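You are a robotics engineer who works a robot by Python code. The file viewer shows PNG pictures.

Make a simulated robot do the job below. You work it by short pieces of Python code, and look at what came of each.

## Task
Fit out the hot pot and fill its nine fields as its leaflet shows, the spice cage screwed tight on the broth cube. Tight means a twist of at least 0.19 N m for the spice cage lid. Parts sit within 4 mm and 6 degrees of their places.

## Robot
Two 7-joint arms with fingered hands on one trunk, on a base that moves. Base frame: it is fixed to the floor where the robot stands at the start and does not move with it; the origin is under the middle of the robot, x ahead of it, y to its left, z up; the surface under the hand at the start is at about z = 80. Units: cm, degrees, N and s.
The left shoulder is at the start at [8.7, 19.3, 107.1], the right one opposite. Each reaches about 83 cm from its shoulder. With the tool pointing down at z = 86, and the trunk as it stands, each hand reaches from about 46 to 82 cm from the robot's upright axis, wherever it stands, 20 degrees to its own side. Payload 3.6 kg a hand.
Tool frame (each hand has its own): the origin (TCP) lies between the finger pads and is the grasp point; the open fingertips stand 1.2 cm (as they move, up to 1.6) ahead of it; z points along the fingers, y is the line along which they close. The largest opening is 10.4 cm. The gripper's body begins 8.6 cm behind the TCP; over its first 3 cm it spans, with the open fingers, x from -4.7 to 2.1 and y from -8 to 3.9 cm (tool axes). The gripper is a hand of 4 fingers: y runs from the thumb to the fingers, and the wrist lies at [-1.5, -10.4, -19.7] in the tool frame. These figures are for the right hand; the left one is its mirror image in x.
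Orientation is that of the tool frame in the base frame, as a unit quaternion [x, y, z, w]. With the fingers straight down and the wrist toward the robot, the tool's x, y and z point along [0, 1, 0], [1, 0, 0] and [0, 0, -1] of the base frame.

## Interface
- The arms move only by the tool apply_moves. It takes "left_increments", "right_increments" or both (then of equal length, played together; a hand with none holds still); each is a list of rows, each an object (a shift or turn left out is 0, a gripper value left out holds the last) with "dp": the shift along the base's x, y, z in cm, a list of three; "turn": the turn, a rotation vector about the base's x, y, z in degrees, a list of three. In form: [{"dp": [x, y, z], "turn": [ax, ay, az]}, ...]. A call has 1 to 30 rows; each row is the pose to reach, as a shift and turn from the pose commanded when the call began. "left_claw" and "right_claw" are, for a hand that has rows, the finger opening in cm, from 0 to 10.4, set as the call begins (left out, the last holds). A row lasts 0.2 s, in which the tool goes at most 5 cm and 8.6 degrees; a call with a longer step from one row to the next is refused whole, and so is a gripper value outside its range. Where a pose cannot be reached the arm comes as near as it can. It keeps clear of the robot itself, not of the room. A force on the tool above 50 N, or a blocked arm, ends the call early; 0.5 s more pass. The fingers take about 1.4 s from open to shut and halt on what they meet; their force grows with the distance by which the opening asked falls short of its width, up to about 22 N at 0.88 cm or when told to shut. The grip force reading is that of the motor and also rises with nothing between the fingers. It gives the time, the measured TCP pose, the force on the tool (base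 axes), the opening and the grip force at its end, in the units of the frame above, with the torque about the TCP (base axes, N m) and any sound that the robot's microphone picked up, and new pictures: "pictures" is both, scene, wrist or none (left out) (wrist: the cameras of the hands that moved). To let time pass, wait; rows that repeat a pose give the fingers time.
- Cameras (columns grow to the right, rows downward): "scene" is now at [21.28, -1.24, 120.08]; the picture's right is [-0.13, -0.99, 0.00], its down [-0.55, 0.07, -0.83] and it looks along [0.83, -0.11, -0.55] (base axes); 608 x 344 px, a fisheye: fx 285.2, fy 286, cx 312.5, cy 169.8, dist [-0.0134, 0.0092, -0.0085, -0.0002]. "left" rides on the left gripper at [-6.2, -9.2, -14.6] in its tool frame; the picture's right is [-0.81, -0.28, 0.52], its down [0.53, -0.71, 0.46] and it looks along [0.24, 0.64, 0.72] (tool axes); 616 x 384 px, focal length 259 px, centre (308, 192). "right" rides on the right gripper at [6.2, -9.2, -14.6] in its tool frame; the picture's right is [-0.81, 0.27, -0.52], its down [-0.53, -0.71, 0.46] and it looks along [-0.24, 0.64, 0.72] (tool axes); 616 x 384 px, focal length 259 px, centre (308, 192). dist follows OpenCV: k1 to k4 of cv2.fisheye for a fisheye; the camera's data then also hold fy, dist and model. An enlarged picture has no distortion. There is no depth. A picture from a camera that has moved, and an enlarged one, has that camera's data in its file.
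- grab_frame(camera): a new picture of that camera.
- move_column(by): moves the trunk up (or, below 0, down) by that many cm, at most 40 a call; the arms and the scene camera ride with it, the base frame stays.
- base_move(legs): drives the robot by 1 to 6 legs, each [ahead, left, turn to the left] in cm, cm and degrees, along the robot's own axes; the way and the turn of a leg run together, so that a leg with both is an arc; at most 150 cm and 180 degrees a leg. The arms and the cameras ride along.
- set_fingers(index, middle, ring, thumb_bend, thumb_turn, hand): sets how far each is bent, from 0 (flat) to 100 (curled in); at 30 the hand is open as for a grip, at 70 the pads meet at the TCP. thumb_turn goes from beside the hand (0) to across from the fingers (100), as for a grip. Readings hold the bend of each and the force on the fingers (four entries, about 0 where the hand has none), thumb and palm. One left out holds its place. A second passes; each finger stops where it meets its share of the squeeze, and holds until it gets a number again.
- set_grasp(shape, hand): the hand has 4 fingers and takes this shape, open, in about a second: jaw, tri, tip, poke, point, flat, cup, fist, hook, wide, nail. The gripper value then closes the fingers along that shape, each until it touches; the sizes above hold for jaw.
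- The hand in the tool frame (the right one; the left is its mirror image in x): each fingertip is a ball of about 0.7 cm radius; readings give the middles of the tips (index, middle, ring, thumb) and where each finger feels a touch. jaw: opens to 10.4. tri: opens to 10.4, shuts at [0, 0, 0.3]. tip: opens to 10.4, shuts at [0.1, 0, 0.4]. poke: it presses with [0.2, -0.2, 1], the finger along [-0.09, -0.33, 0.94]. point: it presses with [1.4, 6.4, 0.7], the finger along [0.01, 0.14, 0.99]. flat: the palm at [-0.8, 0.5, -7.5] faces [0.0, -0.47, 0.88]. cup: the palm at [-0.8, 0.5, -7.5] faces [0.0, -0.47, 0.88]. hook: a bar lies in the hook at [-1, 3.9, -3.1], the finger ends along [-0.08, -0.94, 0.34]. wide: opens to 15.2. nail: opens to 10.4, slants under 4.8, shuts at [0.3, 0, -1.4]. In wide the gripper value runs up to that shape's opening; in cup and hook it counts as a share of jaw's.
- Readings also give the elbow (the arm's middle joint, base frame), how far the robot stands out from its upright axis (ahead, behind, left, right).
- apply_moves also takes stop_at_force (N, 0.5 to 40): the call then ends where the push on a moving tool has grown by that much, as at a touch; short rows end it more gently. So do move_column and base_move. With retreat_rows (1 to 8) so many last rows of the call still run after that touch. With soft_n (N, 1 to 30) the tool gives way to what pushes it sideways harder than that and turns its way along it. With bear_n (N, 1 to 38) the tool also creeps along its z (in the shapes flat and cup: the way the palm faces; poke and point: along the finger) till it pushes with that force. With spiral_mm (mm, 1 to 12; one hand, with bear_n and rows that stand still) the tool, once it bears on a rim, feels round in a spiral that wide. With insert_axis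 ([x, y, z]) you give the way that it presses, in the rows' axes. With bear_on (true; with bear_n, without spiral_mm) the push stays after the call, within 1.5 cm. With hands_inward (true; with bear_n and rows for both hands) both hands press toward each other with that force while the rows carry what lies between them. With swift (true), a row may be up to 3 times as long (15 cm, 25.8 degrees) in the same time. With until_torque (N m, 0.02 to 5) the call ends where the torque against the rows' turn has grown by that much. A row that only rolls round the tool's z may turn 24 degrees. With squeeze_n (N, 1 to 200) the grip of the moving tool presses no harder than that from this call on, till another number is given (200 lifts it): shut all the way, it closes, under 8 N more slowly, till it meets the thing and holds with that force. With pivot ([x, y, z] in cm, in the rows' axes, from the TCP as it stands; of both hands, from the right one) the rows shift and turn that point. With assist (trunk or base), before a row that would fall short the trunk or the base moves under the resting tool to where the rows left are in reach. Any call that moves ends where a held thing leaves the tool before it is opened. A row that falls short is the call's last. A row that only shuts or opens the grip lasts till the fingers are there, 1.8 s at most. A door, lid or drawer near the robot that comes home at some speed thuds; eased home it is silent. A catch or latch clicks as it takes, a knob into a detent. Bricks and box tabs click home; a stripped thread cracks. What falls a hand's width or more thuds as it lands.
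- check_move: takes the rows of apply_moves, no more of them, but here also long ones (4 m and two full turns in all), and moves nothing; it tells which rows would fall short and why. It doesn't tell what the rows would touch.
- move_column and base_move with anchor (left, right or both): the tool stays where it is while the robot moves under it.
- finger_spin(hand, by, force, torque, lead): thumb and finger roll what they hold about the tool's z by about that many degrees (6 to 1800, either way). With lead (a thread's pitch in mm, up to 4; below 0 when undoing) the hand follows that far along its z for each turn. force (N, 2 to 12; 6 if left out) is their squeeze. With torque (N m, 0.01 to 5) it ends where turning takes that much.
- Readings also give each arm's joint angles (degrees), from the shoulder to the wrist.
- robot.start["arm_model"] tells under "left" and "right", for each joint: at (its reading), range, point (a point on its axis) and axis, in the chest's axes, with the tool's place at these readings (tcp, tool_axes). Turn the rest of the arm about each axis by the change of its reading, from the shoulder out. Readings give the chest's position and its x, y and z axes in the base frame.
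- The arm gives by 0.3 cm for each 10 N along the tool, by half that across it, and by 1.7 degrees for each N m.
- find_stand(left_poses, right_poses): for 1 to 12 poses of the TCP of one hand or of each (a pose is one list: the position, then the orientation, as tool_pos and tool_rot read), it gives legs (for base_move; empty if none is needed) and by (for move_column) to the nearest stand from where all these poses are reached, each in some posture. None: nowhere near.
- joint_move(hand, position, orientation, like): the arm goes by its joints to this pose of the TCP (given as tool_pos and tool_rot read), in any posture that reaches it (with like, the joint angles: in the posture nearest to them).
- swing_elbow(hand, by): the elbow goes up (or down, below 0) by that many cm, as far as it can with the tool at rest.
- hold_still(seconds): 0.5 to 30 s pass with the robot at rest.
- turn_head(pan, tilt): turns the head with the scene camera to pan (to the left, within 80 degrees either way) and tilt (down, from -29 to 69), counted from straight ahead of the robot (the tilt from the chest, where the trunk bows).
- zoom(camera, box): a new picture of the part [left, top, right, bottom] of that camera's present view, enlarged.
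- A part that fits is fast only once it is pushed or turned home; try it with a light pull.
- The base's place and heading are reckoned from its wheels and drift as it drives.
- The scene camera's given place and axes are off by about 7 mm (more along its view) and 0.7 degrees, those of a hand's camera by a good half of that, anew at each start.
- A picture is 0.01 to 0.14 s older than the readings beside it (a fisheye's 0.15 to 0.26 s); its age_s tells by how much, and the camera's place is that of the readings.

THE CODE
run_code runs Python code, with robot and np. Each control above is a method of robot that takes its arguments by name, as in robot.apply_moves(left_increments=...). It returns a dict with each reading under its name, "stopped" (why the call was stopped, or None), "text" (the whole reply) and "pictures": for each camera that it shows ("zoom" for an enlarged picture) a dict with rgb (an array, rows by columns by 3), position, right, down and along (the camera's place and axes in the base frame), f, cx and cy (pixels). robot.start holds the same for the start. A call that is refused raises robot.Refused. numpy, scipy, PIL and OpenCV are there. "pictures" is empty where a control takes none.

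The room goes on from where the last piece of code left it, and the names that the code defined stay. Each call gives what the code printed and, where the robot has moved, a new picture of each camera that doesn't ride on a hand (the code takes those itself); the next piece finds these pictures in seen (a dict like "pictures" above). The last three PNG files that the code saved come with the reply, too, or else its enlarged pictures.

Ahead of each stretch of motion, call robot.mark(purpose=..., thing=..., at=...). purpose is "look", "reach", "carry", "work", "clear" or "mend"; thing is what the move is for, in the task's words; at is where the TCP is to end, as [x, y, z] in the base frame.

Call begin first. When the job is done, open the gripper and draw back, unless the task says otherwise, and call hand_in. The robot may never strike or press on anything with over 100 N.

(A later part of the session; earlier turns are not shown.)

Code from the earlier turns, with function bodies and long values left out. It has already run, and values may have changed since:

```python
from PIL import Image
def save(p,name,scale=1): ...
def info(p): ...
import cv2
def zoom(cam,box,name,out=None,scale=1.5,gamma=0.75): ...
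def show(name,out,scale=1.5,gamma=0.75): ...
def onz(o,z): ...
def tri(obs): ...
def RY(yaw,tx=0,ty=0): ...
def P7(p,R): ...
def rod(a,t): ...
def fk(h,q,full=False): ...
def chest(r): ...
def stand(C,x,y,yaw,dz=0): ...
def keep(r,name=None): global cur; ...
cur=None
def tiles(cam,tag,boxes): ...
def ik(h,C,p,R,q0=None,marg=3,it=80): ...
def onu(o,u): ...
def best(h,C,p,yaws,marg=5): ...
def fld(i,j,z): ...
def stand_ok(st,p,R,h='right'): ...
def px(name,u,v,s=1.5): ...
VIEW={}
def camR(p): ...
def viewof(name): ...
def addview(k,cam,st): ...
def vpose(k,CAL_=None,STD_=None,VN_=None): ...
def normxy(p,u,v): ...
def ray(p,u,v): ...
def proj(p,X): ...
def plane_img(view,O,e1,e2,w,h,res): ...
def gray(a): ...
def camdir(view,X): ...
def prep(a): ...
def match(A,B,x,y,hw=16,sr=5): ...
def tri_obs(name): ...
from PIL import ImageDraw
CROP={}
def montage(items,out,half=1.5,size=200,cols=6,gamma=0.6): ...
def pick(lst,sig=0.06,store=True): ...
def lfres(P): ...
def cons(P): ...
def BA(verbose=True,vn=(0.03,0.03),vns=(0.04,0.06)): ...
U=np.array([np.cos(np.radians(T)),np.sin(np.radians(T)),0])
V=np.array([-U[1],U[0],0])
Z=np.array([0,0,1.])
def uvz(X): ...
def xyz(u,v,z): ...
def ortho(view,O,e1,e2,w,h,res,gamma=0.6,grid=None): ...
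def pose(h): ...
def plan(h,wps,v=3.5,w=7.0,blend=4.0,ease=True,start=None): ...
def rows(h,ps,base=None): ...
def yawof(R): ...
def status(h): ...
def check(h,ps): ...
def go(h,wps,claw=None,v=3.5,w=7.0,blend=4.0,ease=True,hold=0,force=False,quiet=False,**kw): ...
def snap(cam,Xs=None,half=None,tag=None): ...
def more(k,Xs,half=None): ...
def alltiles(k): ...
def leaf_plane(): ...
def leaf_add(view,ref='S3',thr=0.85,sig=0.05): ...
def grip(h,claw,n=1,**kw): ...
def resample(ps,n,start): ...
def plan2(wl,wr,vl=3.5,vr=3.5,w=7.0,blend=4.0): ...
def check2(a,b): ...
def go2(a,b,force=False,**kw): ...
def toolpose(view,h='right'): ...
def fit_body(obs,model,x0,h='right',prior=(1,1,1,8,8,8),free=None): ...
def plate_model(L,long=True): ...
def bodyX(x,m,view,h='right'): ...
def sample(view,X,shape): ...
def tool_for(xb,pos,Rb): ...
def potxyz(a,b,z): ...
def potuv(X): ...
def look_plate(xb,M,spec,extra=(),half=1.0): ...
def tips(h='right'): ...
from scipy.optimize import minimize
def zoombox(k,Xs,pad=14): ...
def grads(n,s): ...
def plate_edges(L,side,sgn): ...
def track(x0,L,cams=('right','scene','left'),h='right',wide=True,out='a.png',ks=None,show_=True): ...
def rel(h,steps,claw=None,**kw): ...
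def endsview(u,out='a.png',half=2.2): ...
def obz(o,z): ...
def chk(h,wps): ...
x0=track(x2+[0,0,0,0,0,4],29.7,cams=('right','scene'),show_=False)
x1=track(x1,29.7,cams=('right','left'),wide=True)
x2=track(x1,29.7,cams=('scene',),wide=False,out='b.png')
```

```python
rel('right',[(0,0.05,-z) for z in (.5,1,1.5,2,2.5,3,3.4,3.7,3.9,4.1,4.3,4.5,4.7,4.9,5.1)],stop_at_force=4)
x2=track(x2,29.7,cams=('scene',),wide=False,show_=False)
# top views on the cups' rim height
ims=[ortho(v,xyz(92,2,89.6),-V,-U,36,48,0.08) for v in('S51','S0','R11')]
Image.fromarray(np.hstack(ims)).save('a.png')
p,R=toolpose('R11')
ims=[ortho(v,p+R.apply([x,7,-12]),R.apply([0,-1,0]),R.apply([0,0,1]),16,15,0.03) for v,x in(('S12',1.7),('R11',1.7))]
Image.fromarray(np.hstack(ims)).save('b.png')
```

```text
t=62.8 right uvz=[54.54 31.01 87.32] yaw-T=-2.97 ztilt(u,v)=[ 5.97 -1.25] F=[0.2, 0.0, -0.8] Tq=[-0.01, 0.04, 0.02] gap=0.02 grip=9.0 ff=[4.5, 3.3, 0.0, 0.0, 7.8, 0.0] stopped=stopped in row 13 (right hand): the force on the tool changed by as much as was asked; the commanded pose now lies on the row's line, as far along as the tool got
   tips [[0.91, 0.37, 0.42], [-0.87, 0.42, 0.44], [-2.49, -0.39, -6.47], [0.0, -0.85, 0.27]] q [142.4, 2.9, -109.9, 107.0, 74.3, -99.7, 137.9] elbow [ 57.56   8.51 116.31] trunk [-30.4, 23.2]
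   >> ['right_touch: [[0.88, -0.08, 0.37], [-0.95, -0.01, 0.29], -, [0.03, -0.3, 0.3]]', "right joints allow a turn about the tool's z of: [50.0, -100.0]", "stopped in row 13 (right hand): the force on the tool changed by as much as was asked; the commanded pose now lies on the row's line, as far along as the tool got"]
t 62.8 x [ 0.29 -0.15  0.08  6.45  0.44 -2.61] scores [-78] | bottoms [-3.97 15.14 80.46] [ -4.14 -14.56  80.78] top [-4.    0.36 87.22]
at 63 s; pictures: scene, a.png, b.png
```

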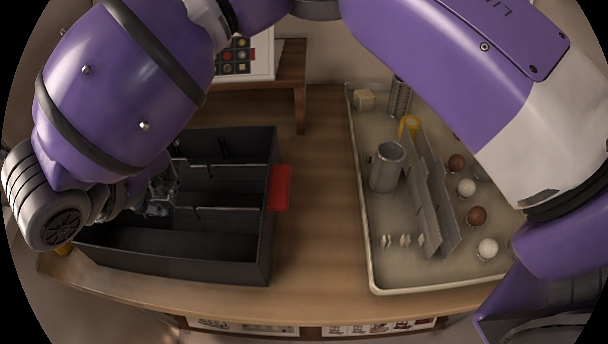

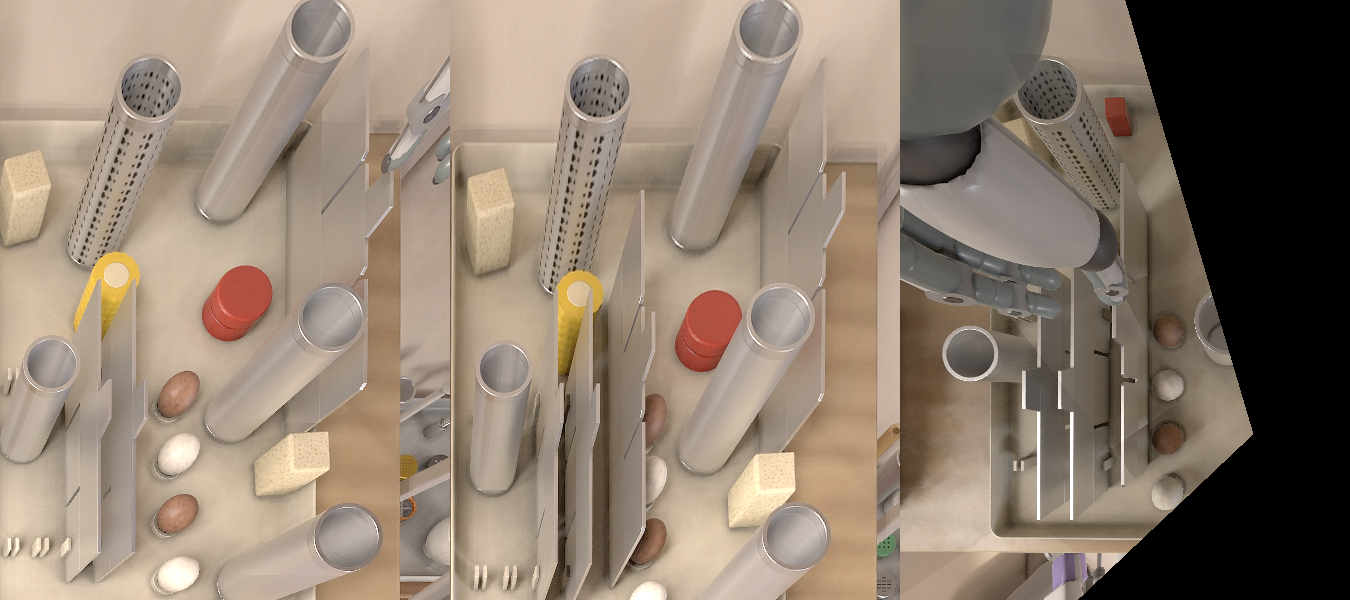

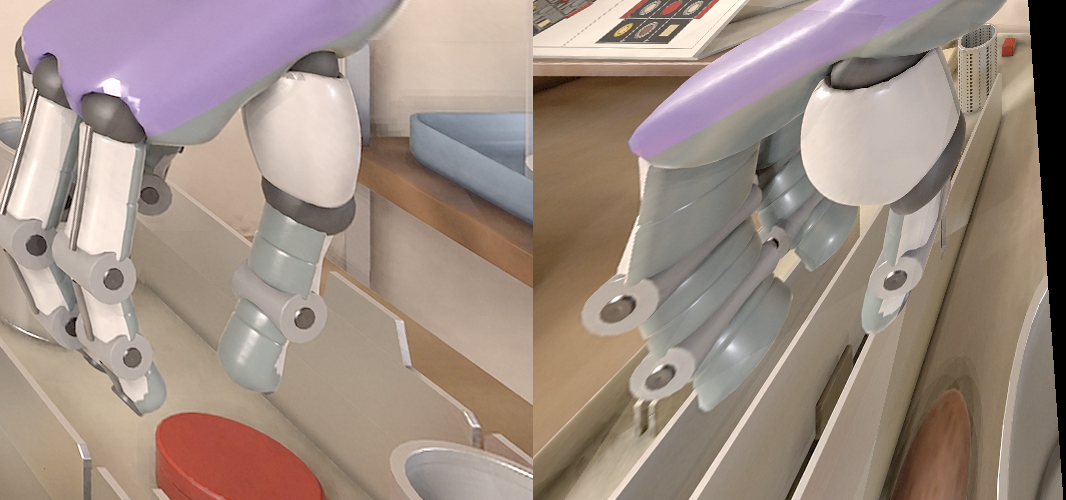

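```python
def topviews(items,out,half=4,size=300,cols=4,gamma=.6):
    "items: (name,X,view): horizontal cut through X, far side up"
    rows_=(len(items)+cols-1)//cols;M=Image.new('RGB',(cols*size,rows_*size));CROP.clear();D=ImageDraw.Draw(M)
    for k,(n,X,v) in enumerate(items):
        c,R=vpose(v);O_=np.array(X)+half*V+half*U;res=2*half/size
        im=ortho(v,O_,-V,-U,2*half+1e-6,2*half+1e-6,res,gamma)[:size,:size]
        x0,y0=(k%cols)*size,(k//cols)*size;M.paste(Image.fromarray(im),(x0,y0));D.rectangle([x0,y0,x0+size,y0+size],outline=(0,0,0));D.text((x0+3,y0+2),f'{n} {v}',fill=(0,255,0))
        D.line([x0+size/2-5,y0+size/2,x0+size/2+5,y0+size/2],fill=(0,255,255));D.line([x0+size/2,y0+size/2-5,x0+size/2,y0+size/2+5],fill=(0,255,255))
        CROP[(k//cols,k%cols)]=(n,v,R.T@(O_-c),-R.T@V*res,-R.T@U*res,size)
    M.save(out)
def fit_circle(X0,views,rs,zr=0.0,span=1.0,ret_im=True,fixr=False):
    "concentric level circles (radii rs) round X0=(u,v,z), by edge strength in top views"
    u0,v0,z0=X0;half=max(rs)+2.5;res=0.025;Gs=[]
    for v in views:
        im,ok=plane_img(v,xyz(u0-half,v0-half,z0),U,V,2*half,2*half,res);g=np.log(im.astype(np.float32)+10);d={}
        for s in(4,1.5):
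            b=cv2.GaussianBlur(g,(0,0),s);d[s]=(cv2.Sobel(b,cv2.CV_32F,1,0)/8*s,cv2.Sobel(b,cv2.CV_32F,0,1)/8*s)
        Gs.append((uvz(vpose(v)[0]),d,im))
    th=np.linspace(0,2*np.pi,120,endpoint=False);N=np.c_[np.cos(th),np.sin(th)].astype(np.float32)
    def pix(c,x,r):
        k=(z0-c[2])/(x[2]-c[2]);P=c[:2]+(x[:2]+r*N-c[:2])*k;return ((P-[u0-half,v0-half])/res-.5).astype(np.float32)
    def score(x,s):
        t=0
        for c,d,_ in Gs:
            for r in x[3:]:
                uv=pix(c,x,r);a=cv2.remap(d[s][0],uv[None,:,0],uv[None,:,1],1)[0];b=cv2.remap(d[s][1],uv[None,:,0],uv[None,:,1],1)[0]
                g=np.maximum(np.linalg.norm(a*N[:,:1]+b*N[:,1:],axis=1)-np.linalg.norm(a*N[:,1:]-b*N[:,:1],axis=1),0);t+=(g/(g+.1)).sum()
        return -t
    base=np.r_[u0,v0,z0,rs];free=[0,1]+([2] if zr>0 else [])+([] if fixr else list(range(3,3+len(rs))))
    cm=np.mean([g[0] for g in Gs],0);ray_=(base[:3]-cm)/(base[2]-cm[2]);C_=[]
    for du in np.arange(-span,span+.01,.15):
        for dv in np.arange(-span,span+.01,.15):
            for dz in (np.arange(-zr,zr+.01,.25) if zr>0 else [0]):
                x=base.copy();x[:3]+=np.array([du,dv,0])+ray_*dz;C_.append((score(x,4),x))
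    C_.sort(key=lambda c:c[0]);R_=[]
    for _,x in C_[:4]:
        x=x.copy()
        for s in(4,1.5):
            def f(y):
                xx=x.copy();xx[free]=y;return score(xx,s)
            r=minimize(f,x[free],method='Nelder-Mead',options=dict(initial_simplex=np.vstack([x[free],x[free]+np.eye(len(free))*.02*s]),xatol=.004,fatol=.05));x[free]=r.x
        R_.append((r.fun,x))
    R_.sort(key=lambda c:c[0]);x=R_[0][1];ims=[]
    for c,d,im in Gs:
        a=im.astype(float);a=(255*np.clip(a/max(np.percentile(a,99.5),1),0,1)**.6).astype(np.uint8).copy()
        for r in x[3:]:
            for p_ in pix(c,x,r)[::4]: cv2.circle(a,(int(round(p_[0])),int(round(p_[1]))),1,(0,255,0),-1)
        ims.append(cv2.resize(np.ascontiguousarray(a.transpose(1,0,2)[::-1,::-1]),(300,300),interpolation=cv2.INTER_AREA))
    return x,ims,round(R_[0][0]/len(views))
it=[]
for n,X,vs in[('cup1',(63.5,-2.5,88.8),'S51 S0 R11 L0'),('cage',(82,-9.3,91),'S51 S0 R11 R0'),('cup2',(86.5,-22,91),'S51 S0 R3 R0'),('cup3',(65,-23,91),'S51 S0 S1 S3'),('cup4',(48.5,-24.5,91),'S51 S0 S1 R0')]:
    it+=[(n,xyz(*X),v) for v in vs.split()]
topviews(it,'a.png',half=4.5,size=270)
```

```text
at 63 s; pictures: a.png
```

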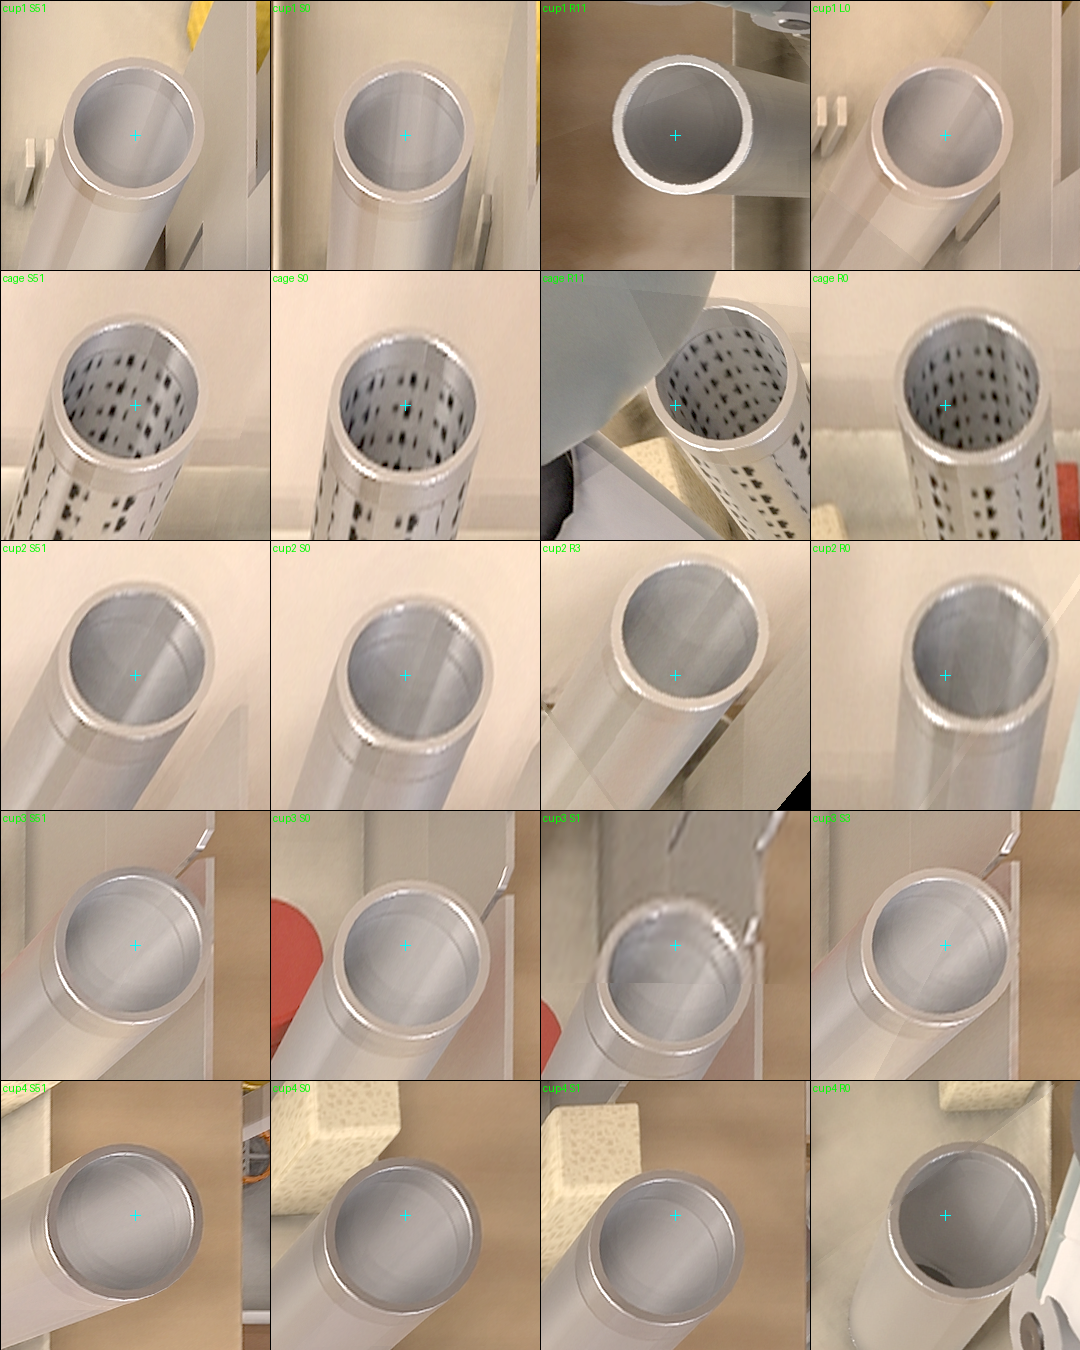

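```python
OBJ={};ims=[]
for n,X,vs,rs in[('cup1',(63.7,-2.5,88.7),'S51 S0 R11 L0',[2.33,2.0]),('cage',(83.6,-9.7,90),'S51 S0 R11 R0',[2.65,2.3]),('cup2',(88.6,-23.2,90),'S51 S0 R3 R0',[2.65,2.3]),('cup3',(66,-24.1,90),'S51 S0 S1 S3',[2.65,2.3]),('cup4',(48.8,-25.3,90),'S51 S0 S1 R0',[2.65,2.3])]:
    x,im,sc=fit_circle(X,vs.split(),rs,zr=1.0,span=0.6);OBJ[n]=x;ims.append(np.hstack(im));print(n,x,sc)
Image.fromarray(np.vstack(ims)).resize((960,1200)).save('a.png')
O_,a_,b_=leaf_plane()
Image.fromarray(ortho('S3',O_+a_*26+b_*17,a_,b_,18,14,0.015,0.8)).save('b.png')
```

```text
cup1 [63.89 -2.52 88.59  2.38  2.  ] -147
cage [84.57 -9.93 89.8   2.35  2.35] -154
cup2 [ 89.34 -23.42  89.8    2.34   2.34] -142
cup3 [ 66.42 -24.33  89.72   2.76   2.34] -110
cup4 [ 48.95 -25.6   89.8    2.7    2.4 ] -130
at 63 s; pictures: a.png, b.png
```

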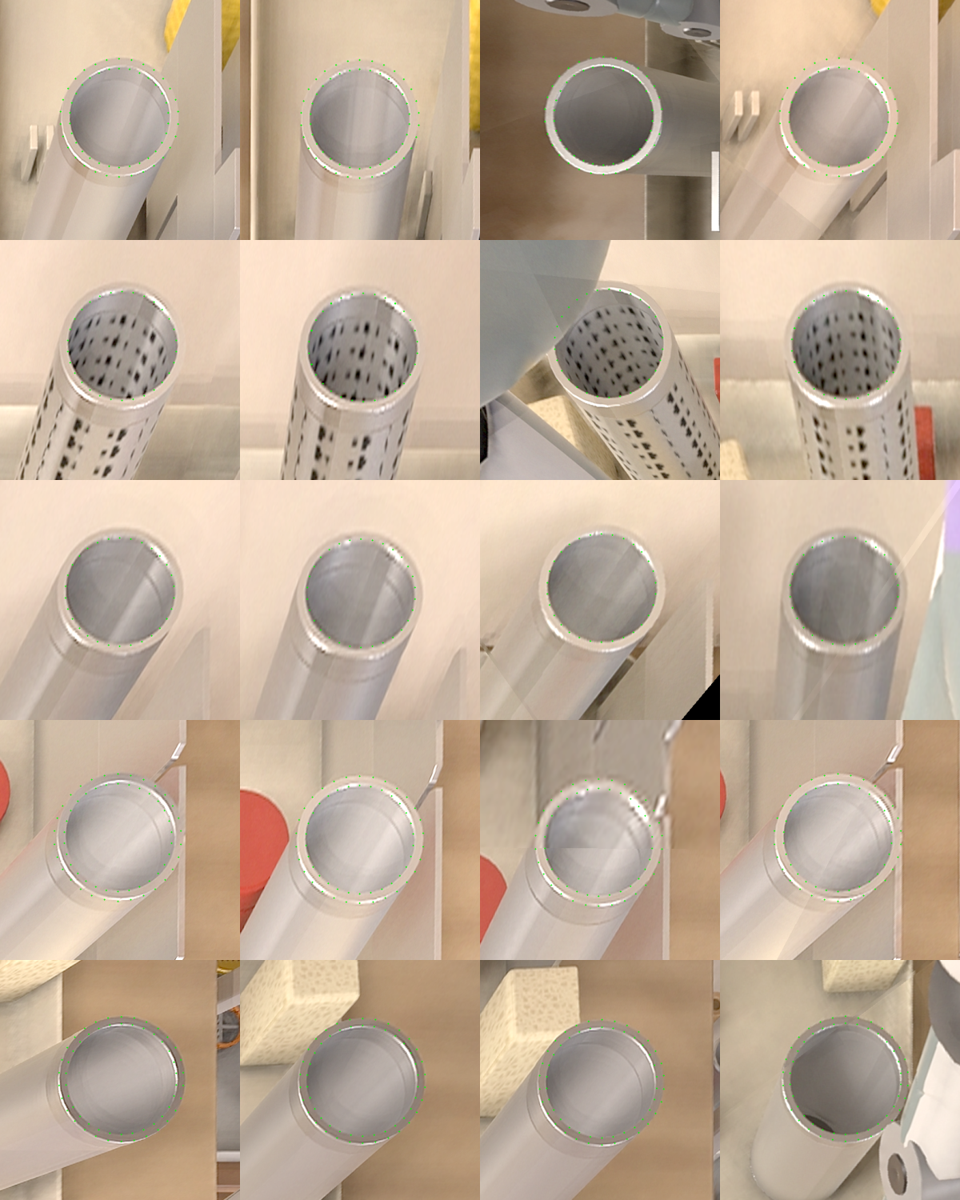

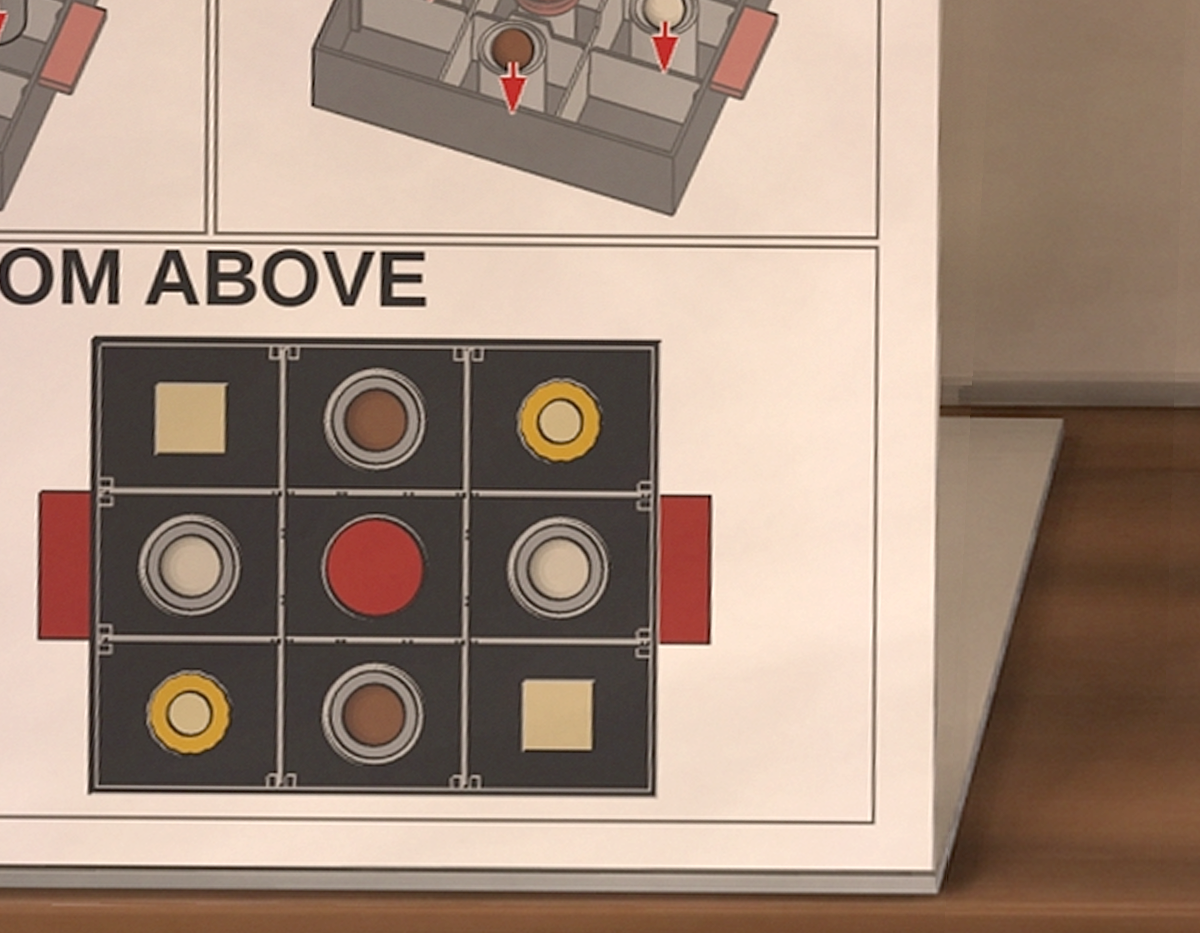

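```python
print([k for k in VIEW][:14])
X,e=tri([px('s0_right',712,432),px('R50',366,178)]);print(uvz(X),e)
montage([('c',X-Z*3,v) for v in('S0','S1','R50','S51','S12','R0')],'a.png',half=12,size=450,cols=3)
montage([('riser',xyz(85,35,84),v) for v in('S0','S3','R15','L3','R11','R3')],'b.png',half=22,size=500,cols=3,gamma=.45)
```

```text
['S0', 'S1', 'S2', 'L0', 'R0', 'S3', 'L3', 'R3', 'R11', 'S12', 'R13', 'S14', 'R15', 'S16']
[ 90.53 -72.42  58.3 ] [0.47, 0.47]
at 63 s; pictures: a.png, b.png
```

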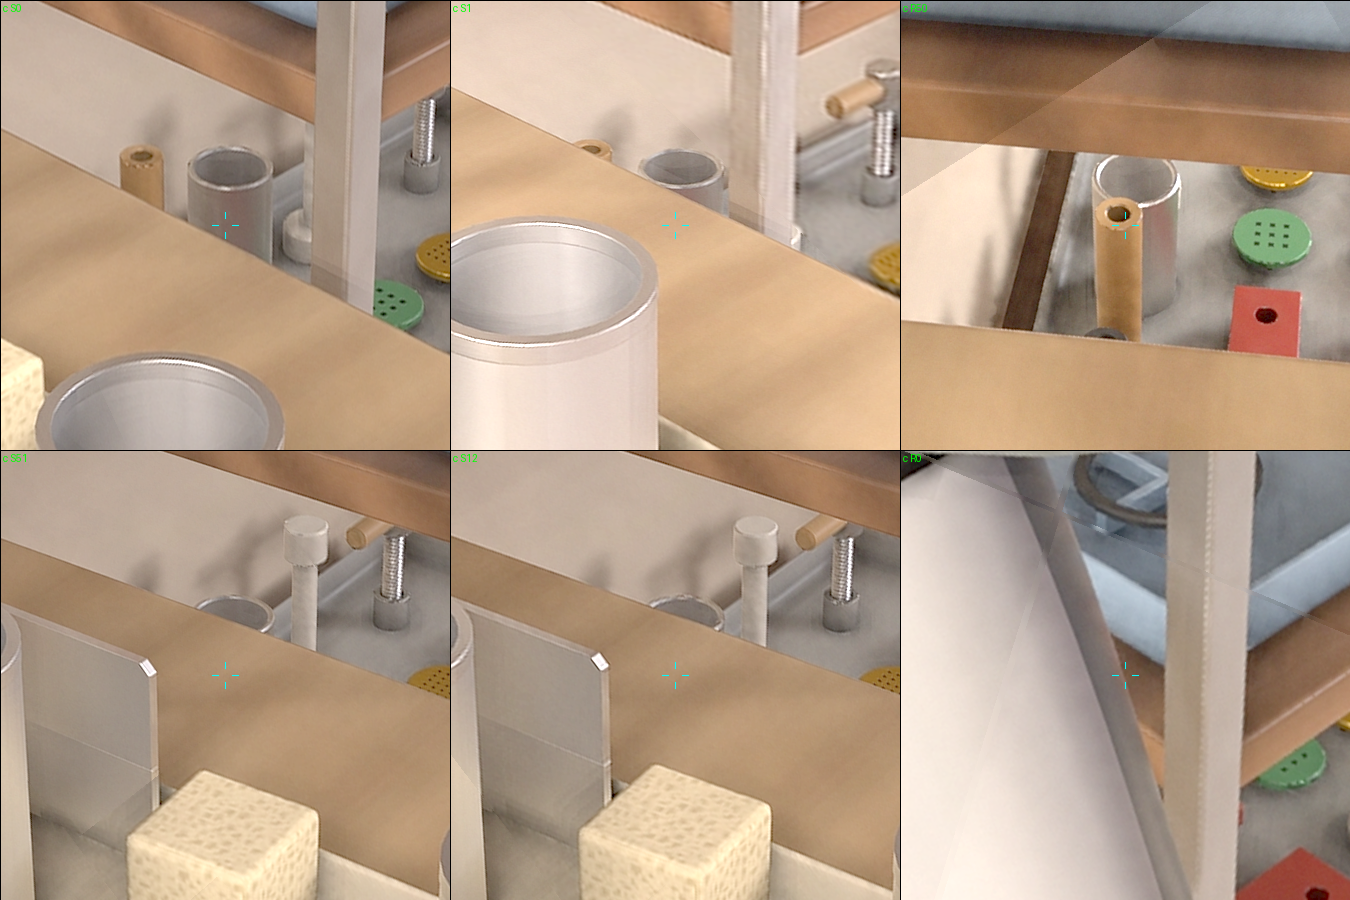

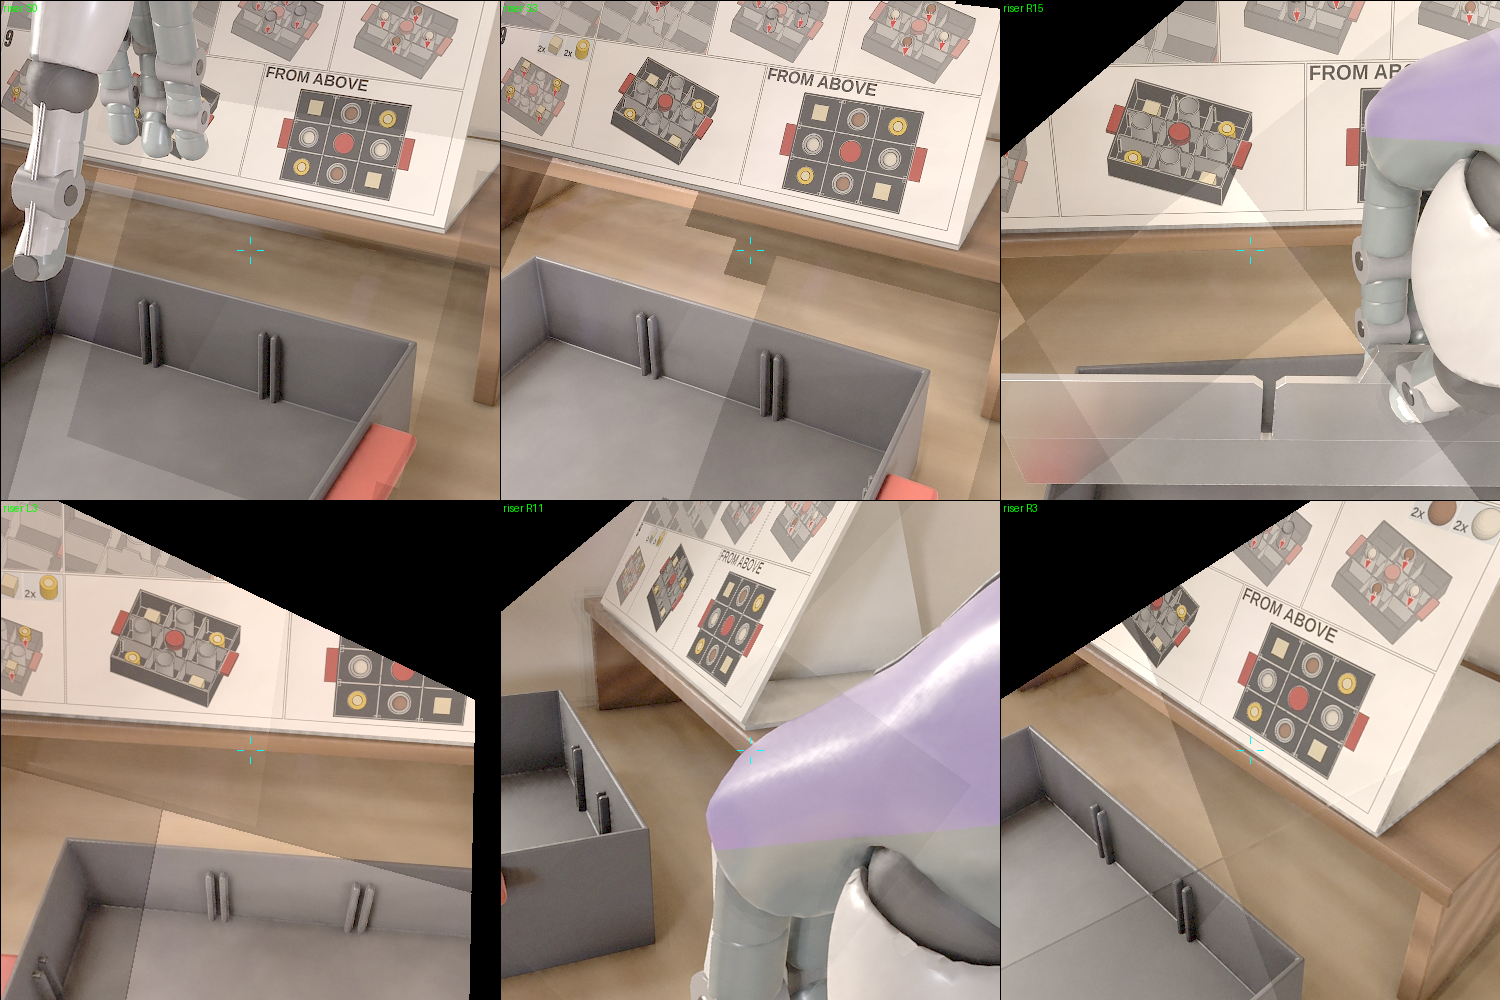

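```python
X,e=tri([px('S3',110,472,2),px('L17',680,547,2)]);print(uvz(X),e)
ims=[]
for n,X0,vs in[('corn1',(76,-9.7,84.9),'S51 S0 L0 R0'),('corn2',tuple(uvz(X)),'S51 S0 L17 L0')]:
    x,im,sc=fit_circle(X0,vs.split(),[2.2,1.13],zr=1.5,span=0.9);OBJ[n]=x;ims.append(np.hstack(im));print(n,x,sc)
for n,X0,vs in[('ballB1',(66.7,-17.4,82.6),'R11'),('lid',(77,-22,82.5),'S51 S0 R50 S3')][1:]:
    x,im,sc=fit_circle(X0,vs.split(),[2.65],zr=1.0,span=1.5);OBJ[n]=x;ims.append(np.hstack(im));print(n,x,sc)
Image.fromarray(np.vstack(ims)).save('a.png')
it=[(n,xyz(*X),v) for n,X,vs in[('tofu1',(86,-0.5,84.4),'S51 S0 L0 R0'),('tofu2',(57,-26,84.4),'S51 S0 S1 R0'),('cube',(90,-15,82.2),'R11 R0 R3 S51')] for v in vs.split()]
topviews(it,'b.png',half=5,size=300)
```

```text
[48.33 56.95 83.6 ] [0.01, 0.01]
corn1 [ 76.37 -10.19  84.58   2.19   1.19] -126
corn2 [48.15 56.83 84.17  2.21  1.18] -142
lid [ 77.62 -24.42  81.52   2.79] -36
at 63 s; pictures: a.png, b.png
```

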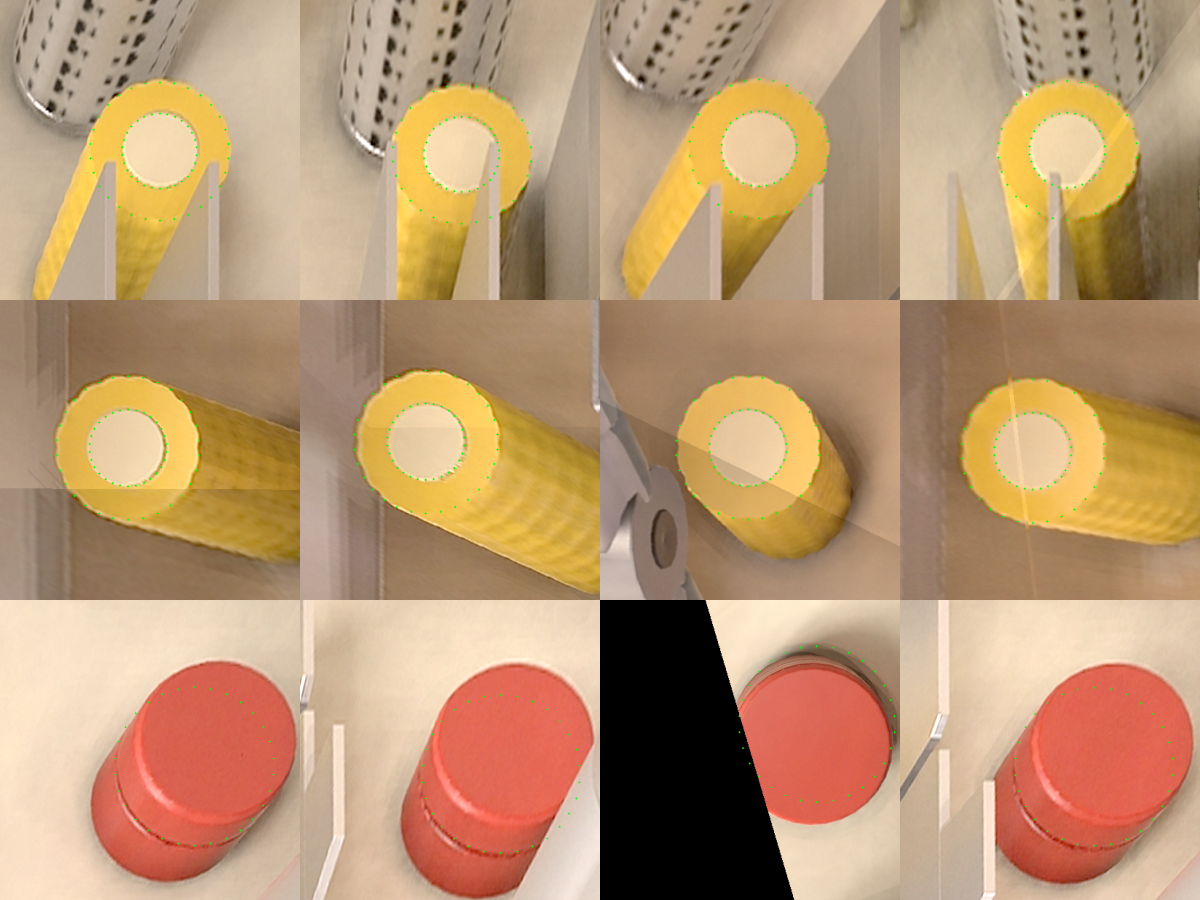

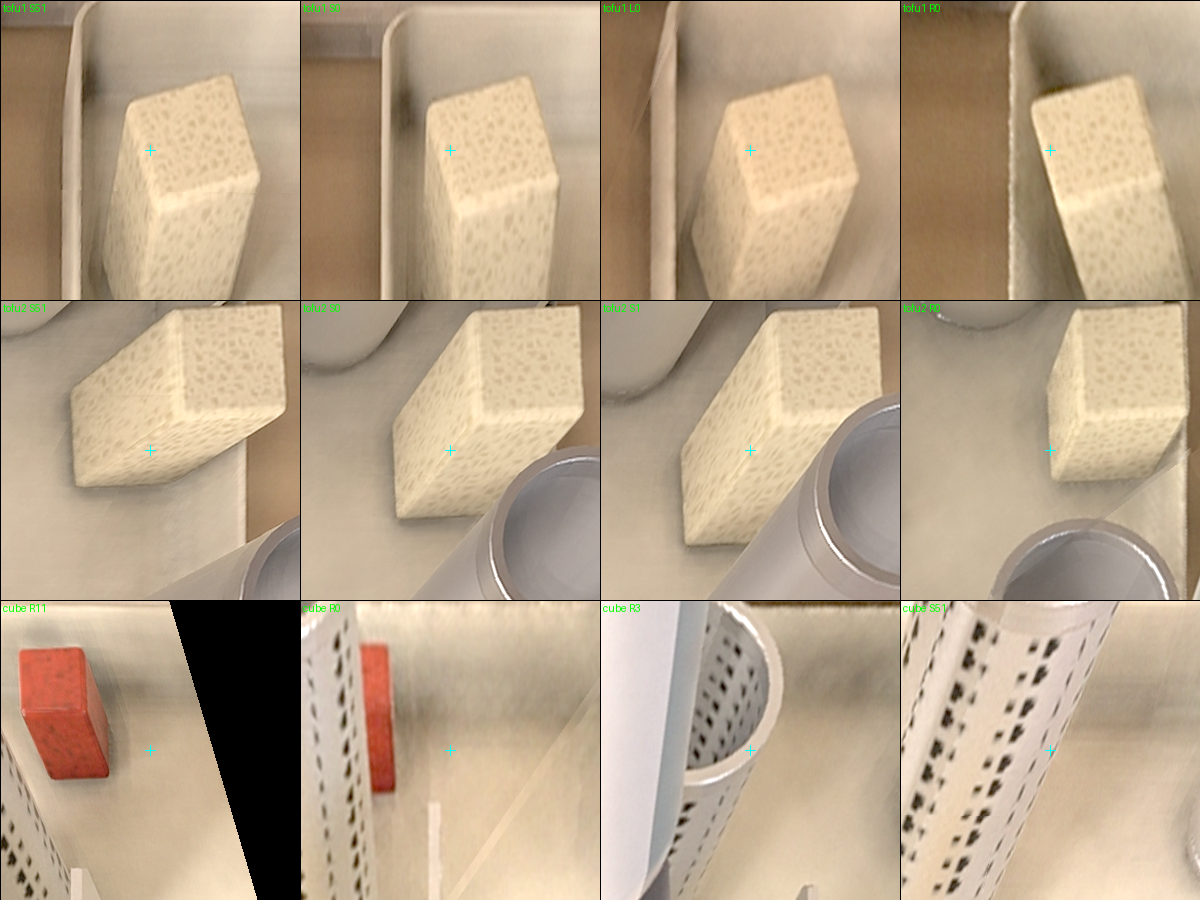

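```python
def view_plane(v,O,e1,e2,w,h,res,g=.5): return ortho(v,O,e1,e2,w,h,res,g)
a=view_plane('S1',xyz(48,65,80),-V,-Z,115,60,0.1);b=view_plane('S0',xyz(48,65,80),-V,-Z,115,45,0.1)
Image.fromarray(np.vstack([a,b])).save('a.png')
montage([('sh',xyz(75,-65,92),v) for v in('S12','R50','S0','S1')],'b.png',half=30,size=600,cols=2,gamma=.6)
montage([('l',xyz(70,58,84),v) for v in('L17','S51','L3','R15')],'c.png',half=22,size=600,cols=2,gamma=.45)
```

```text
at 63 s; pictures: a.png, b.png, c.png
```

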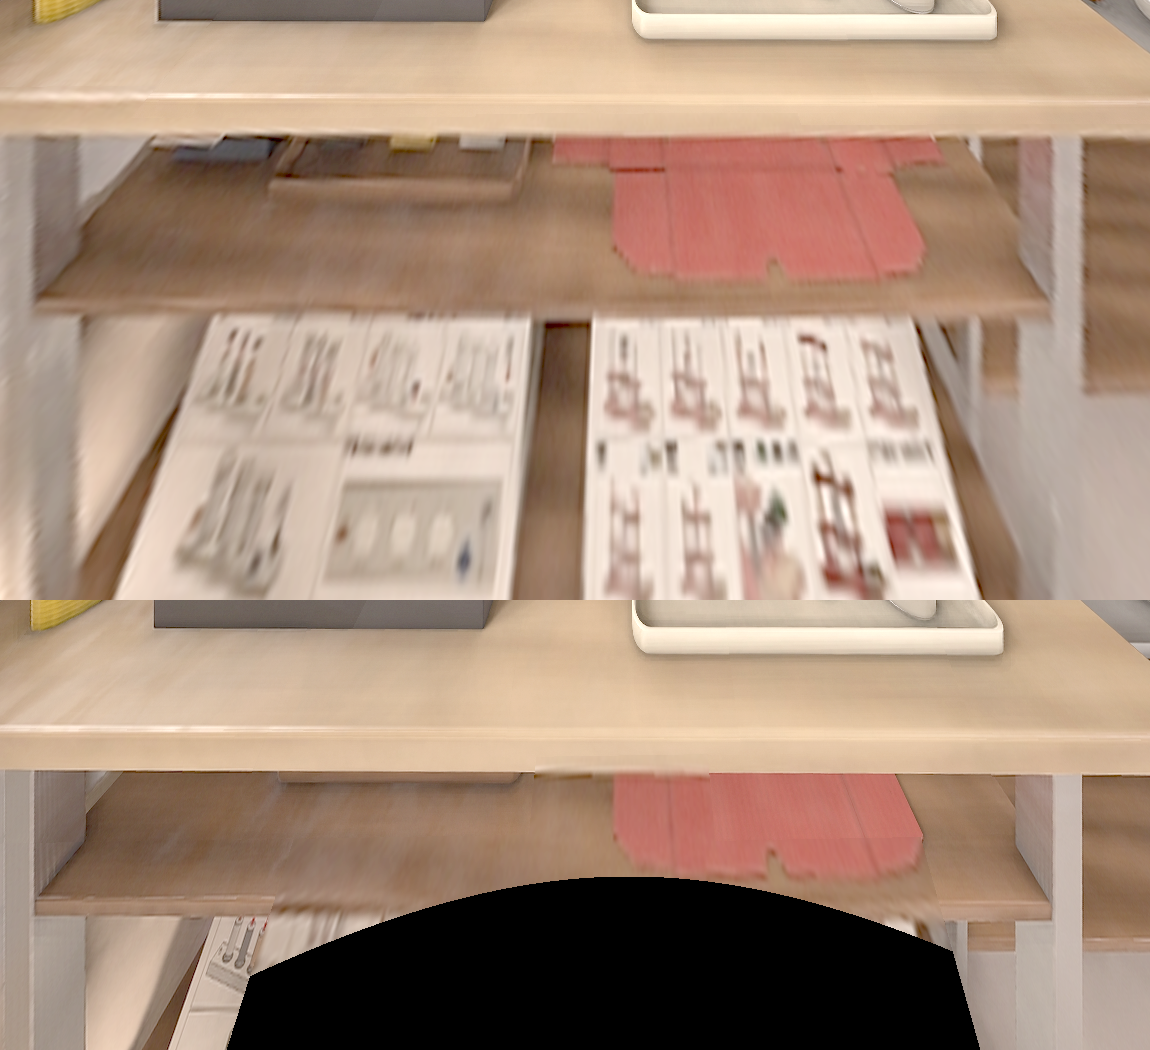

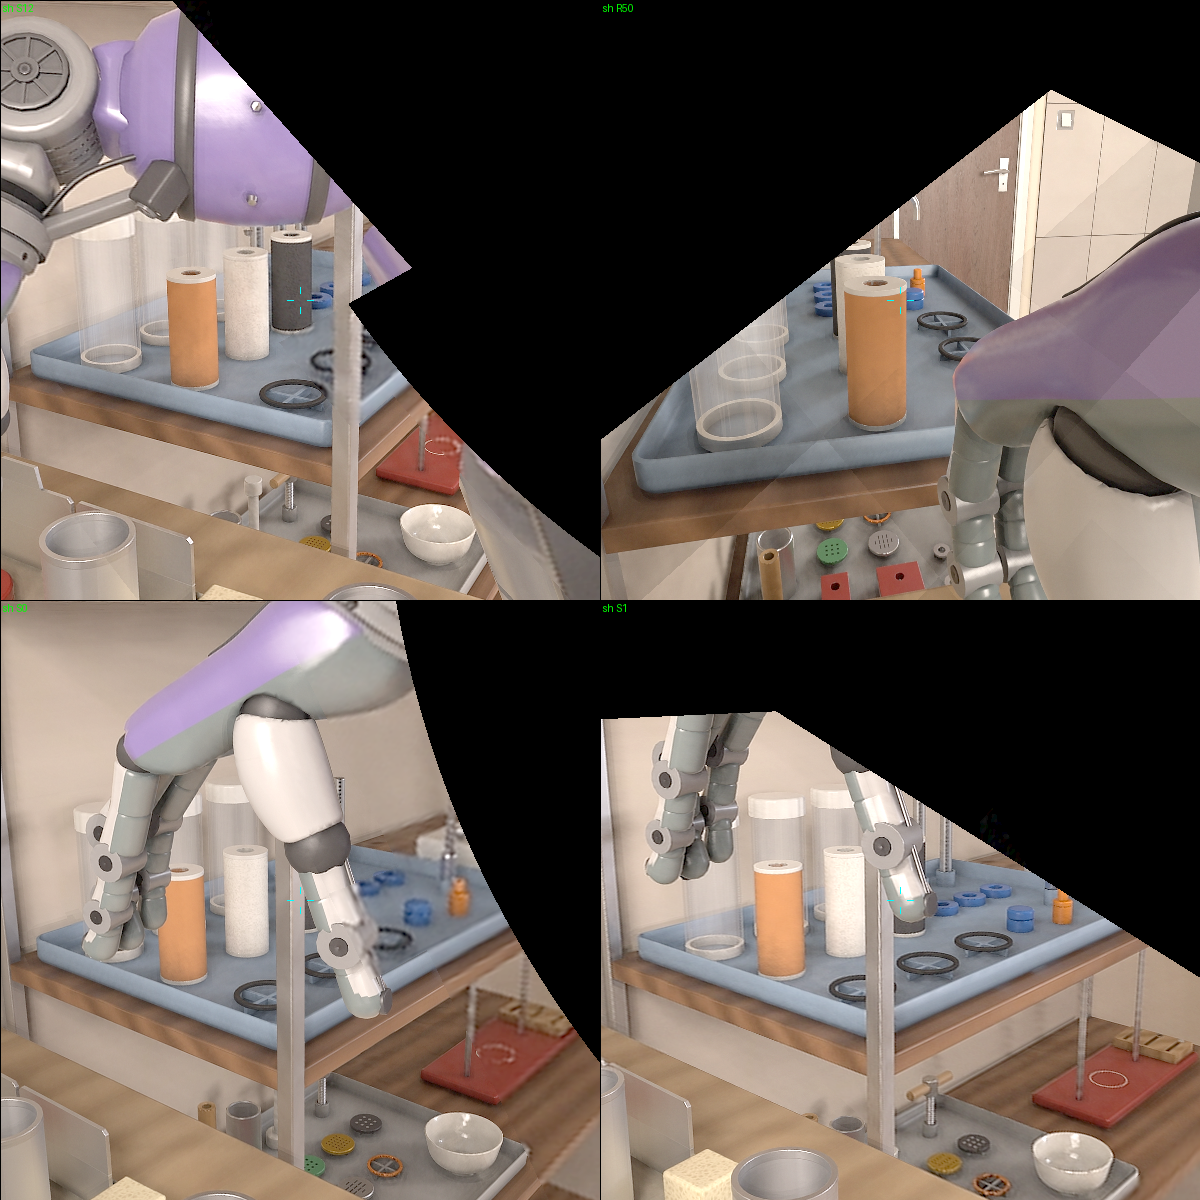

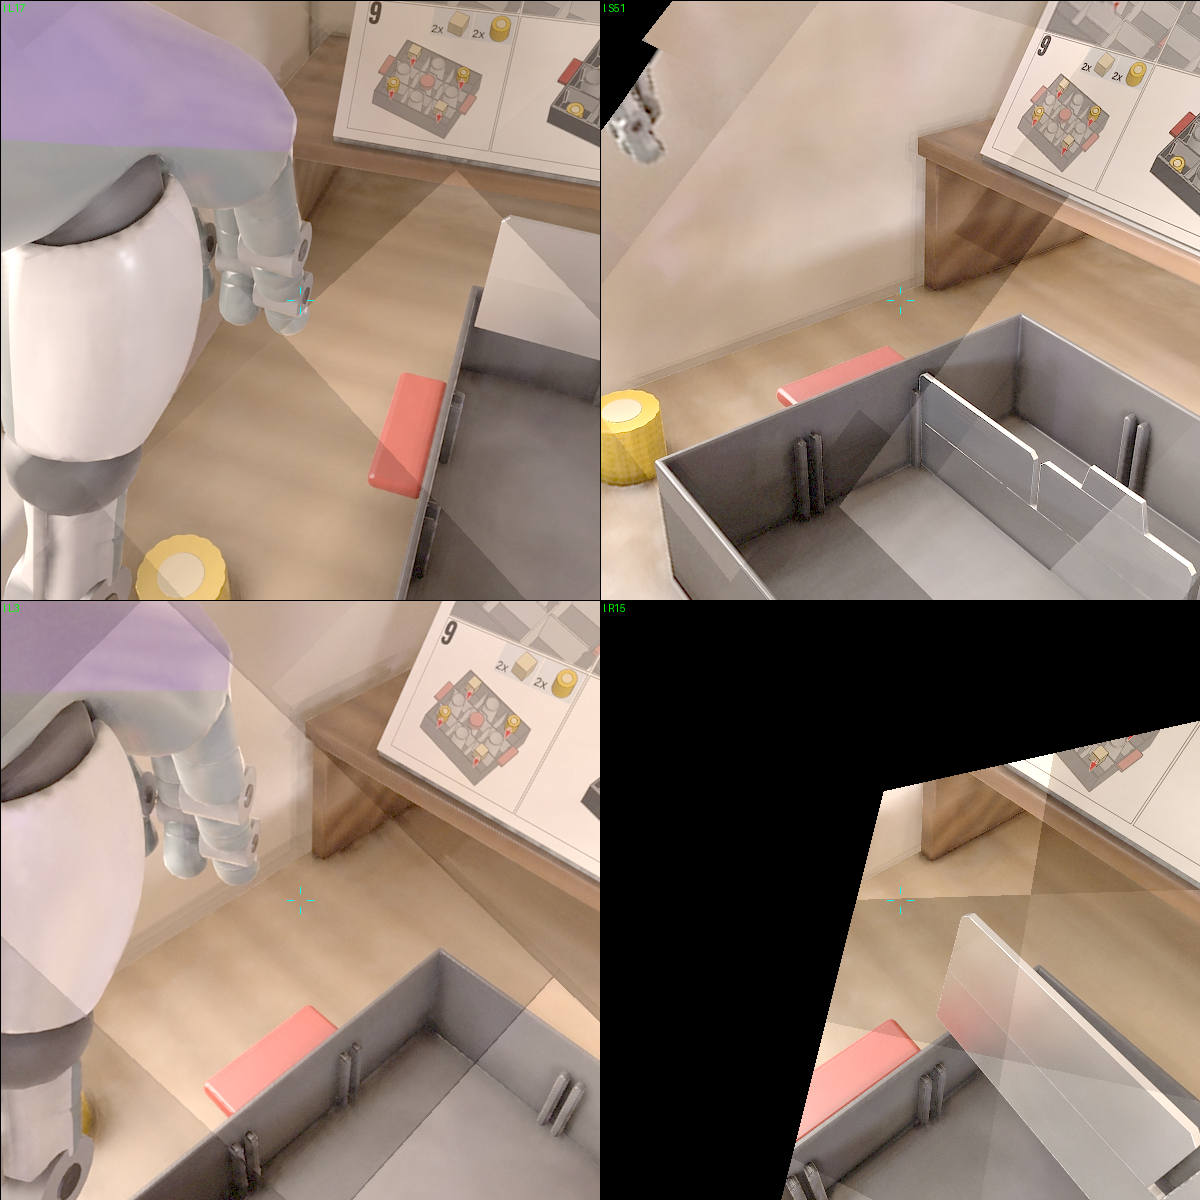

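```python
robot.mark(purpose='look',thing='fourth cup',at=cur['right_tool_pos'])
keep(robot.turn_head(pan=-80,tilt=12));kA=snap('scene');alltiles(kA);show(kA,'a.png',2.2,.7);print(kA)
```

```text
S73
at 64 s; pictures: scene, a.png
```

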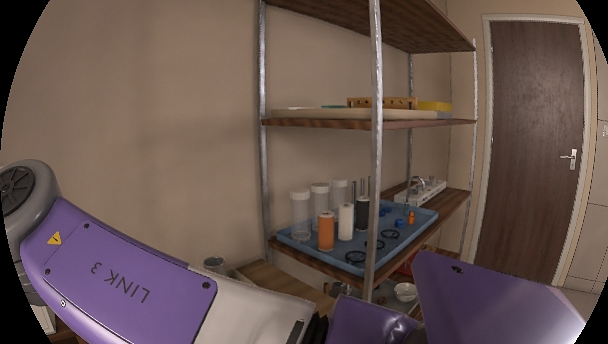

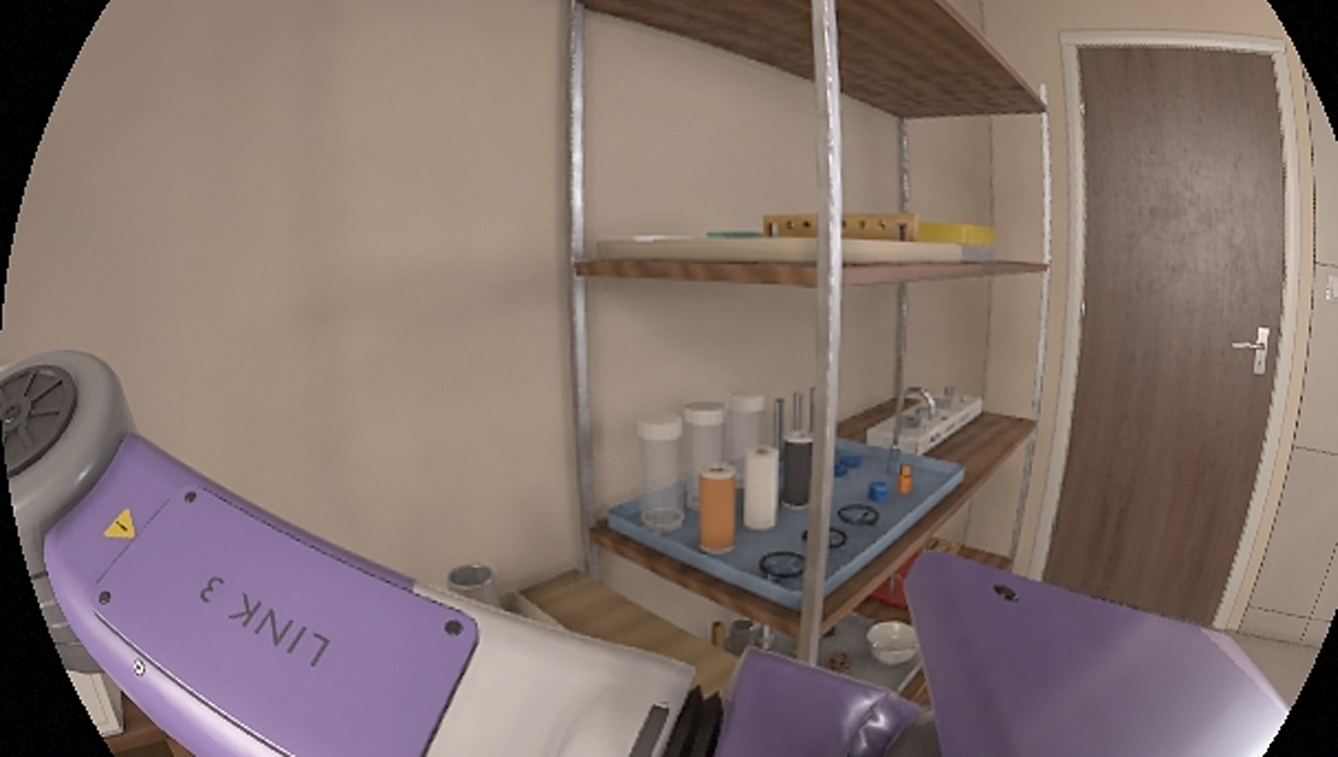

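```python
keep(robot.turn_head(pan=80,tilt=25));kB=snap('scene');alltiles(kB);show(kB,'a.png',2.2,.7);print(kB)
```

```text
S74
at 67 s; pictures: scene, a.png
```

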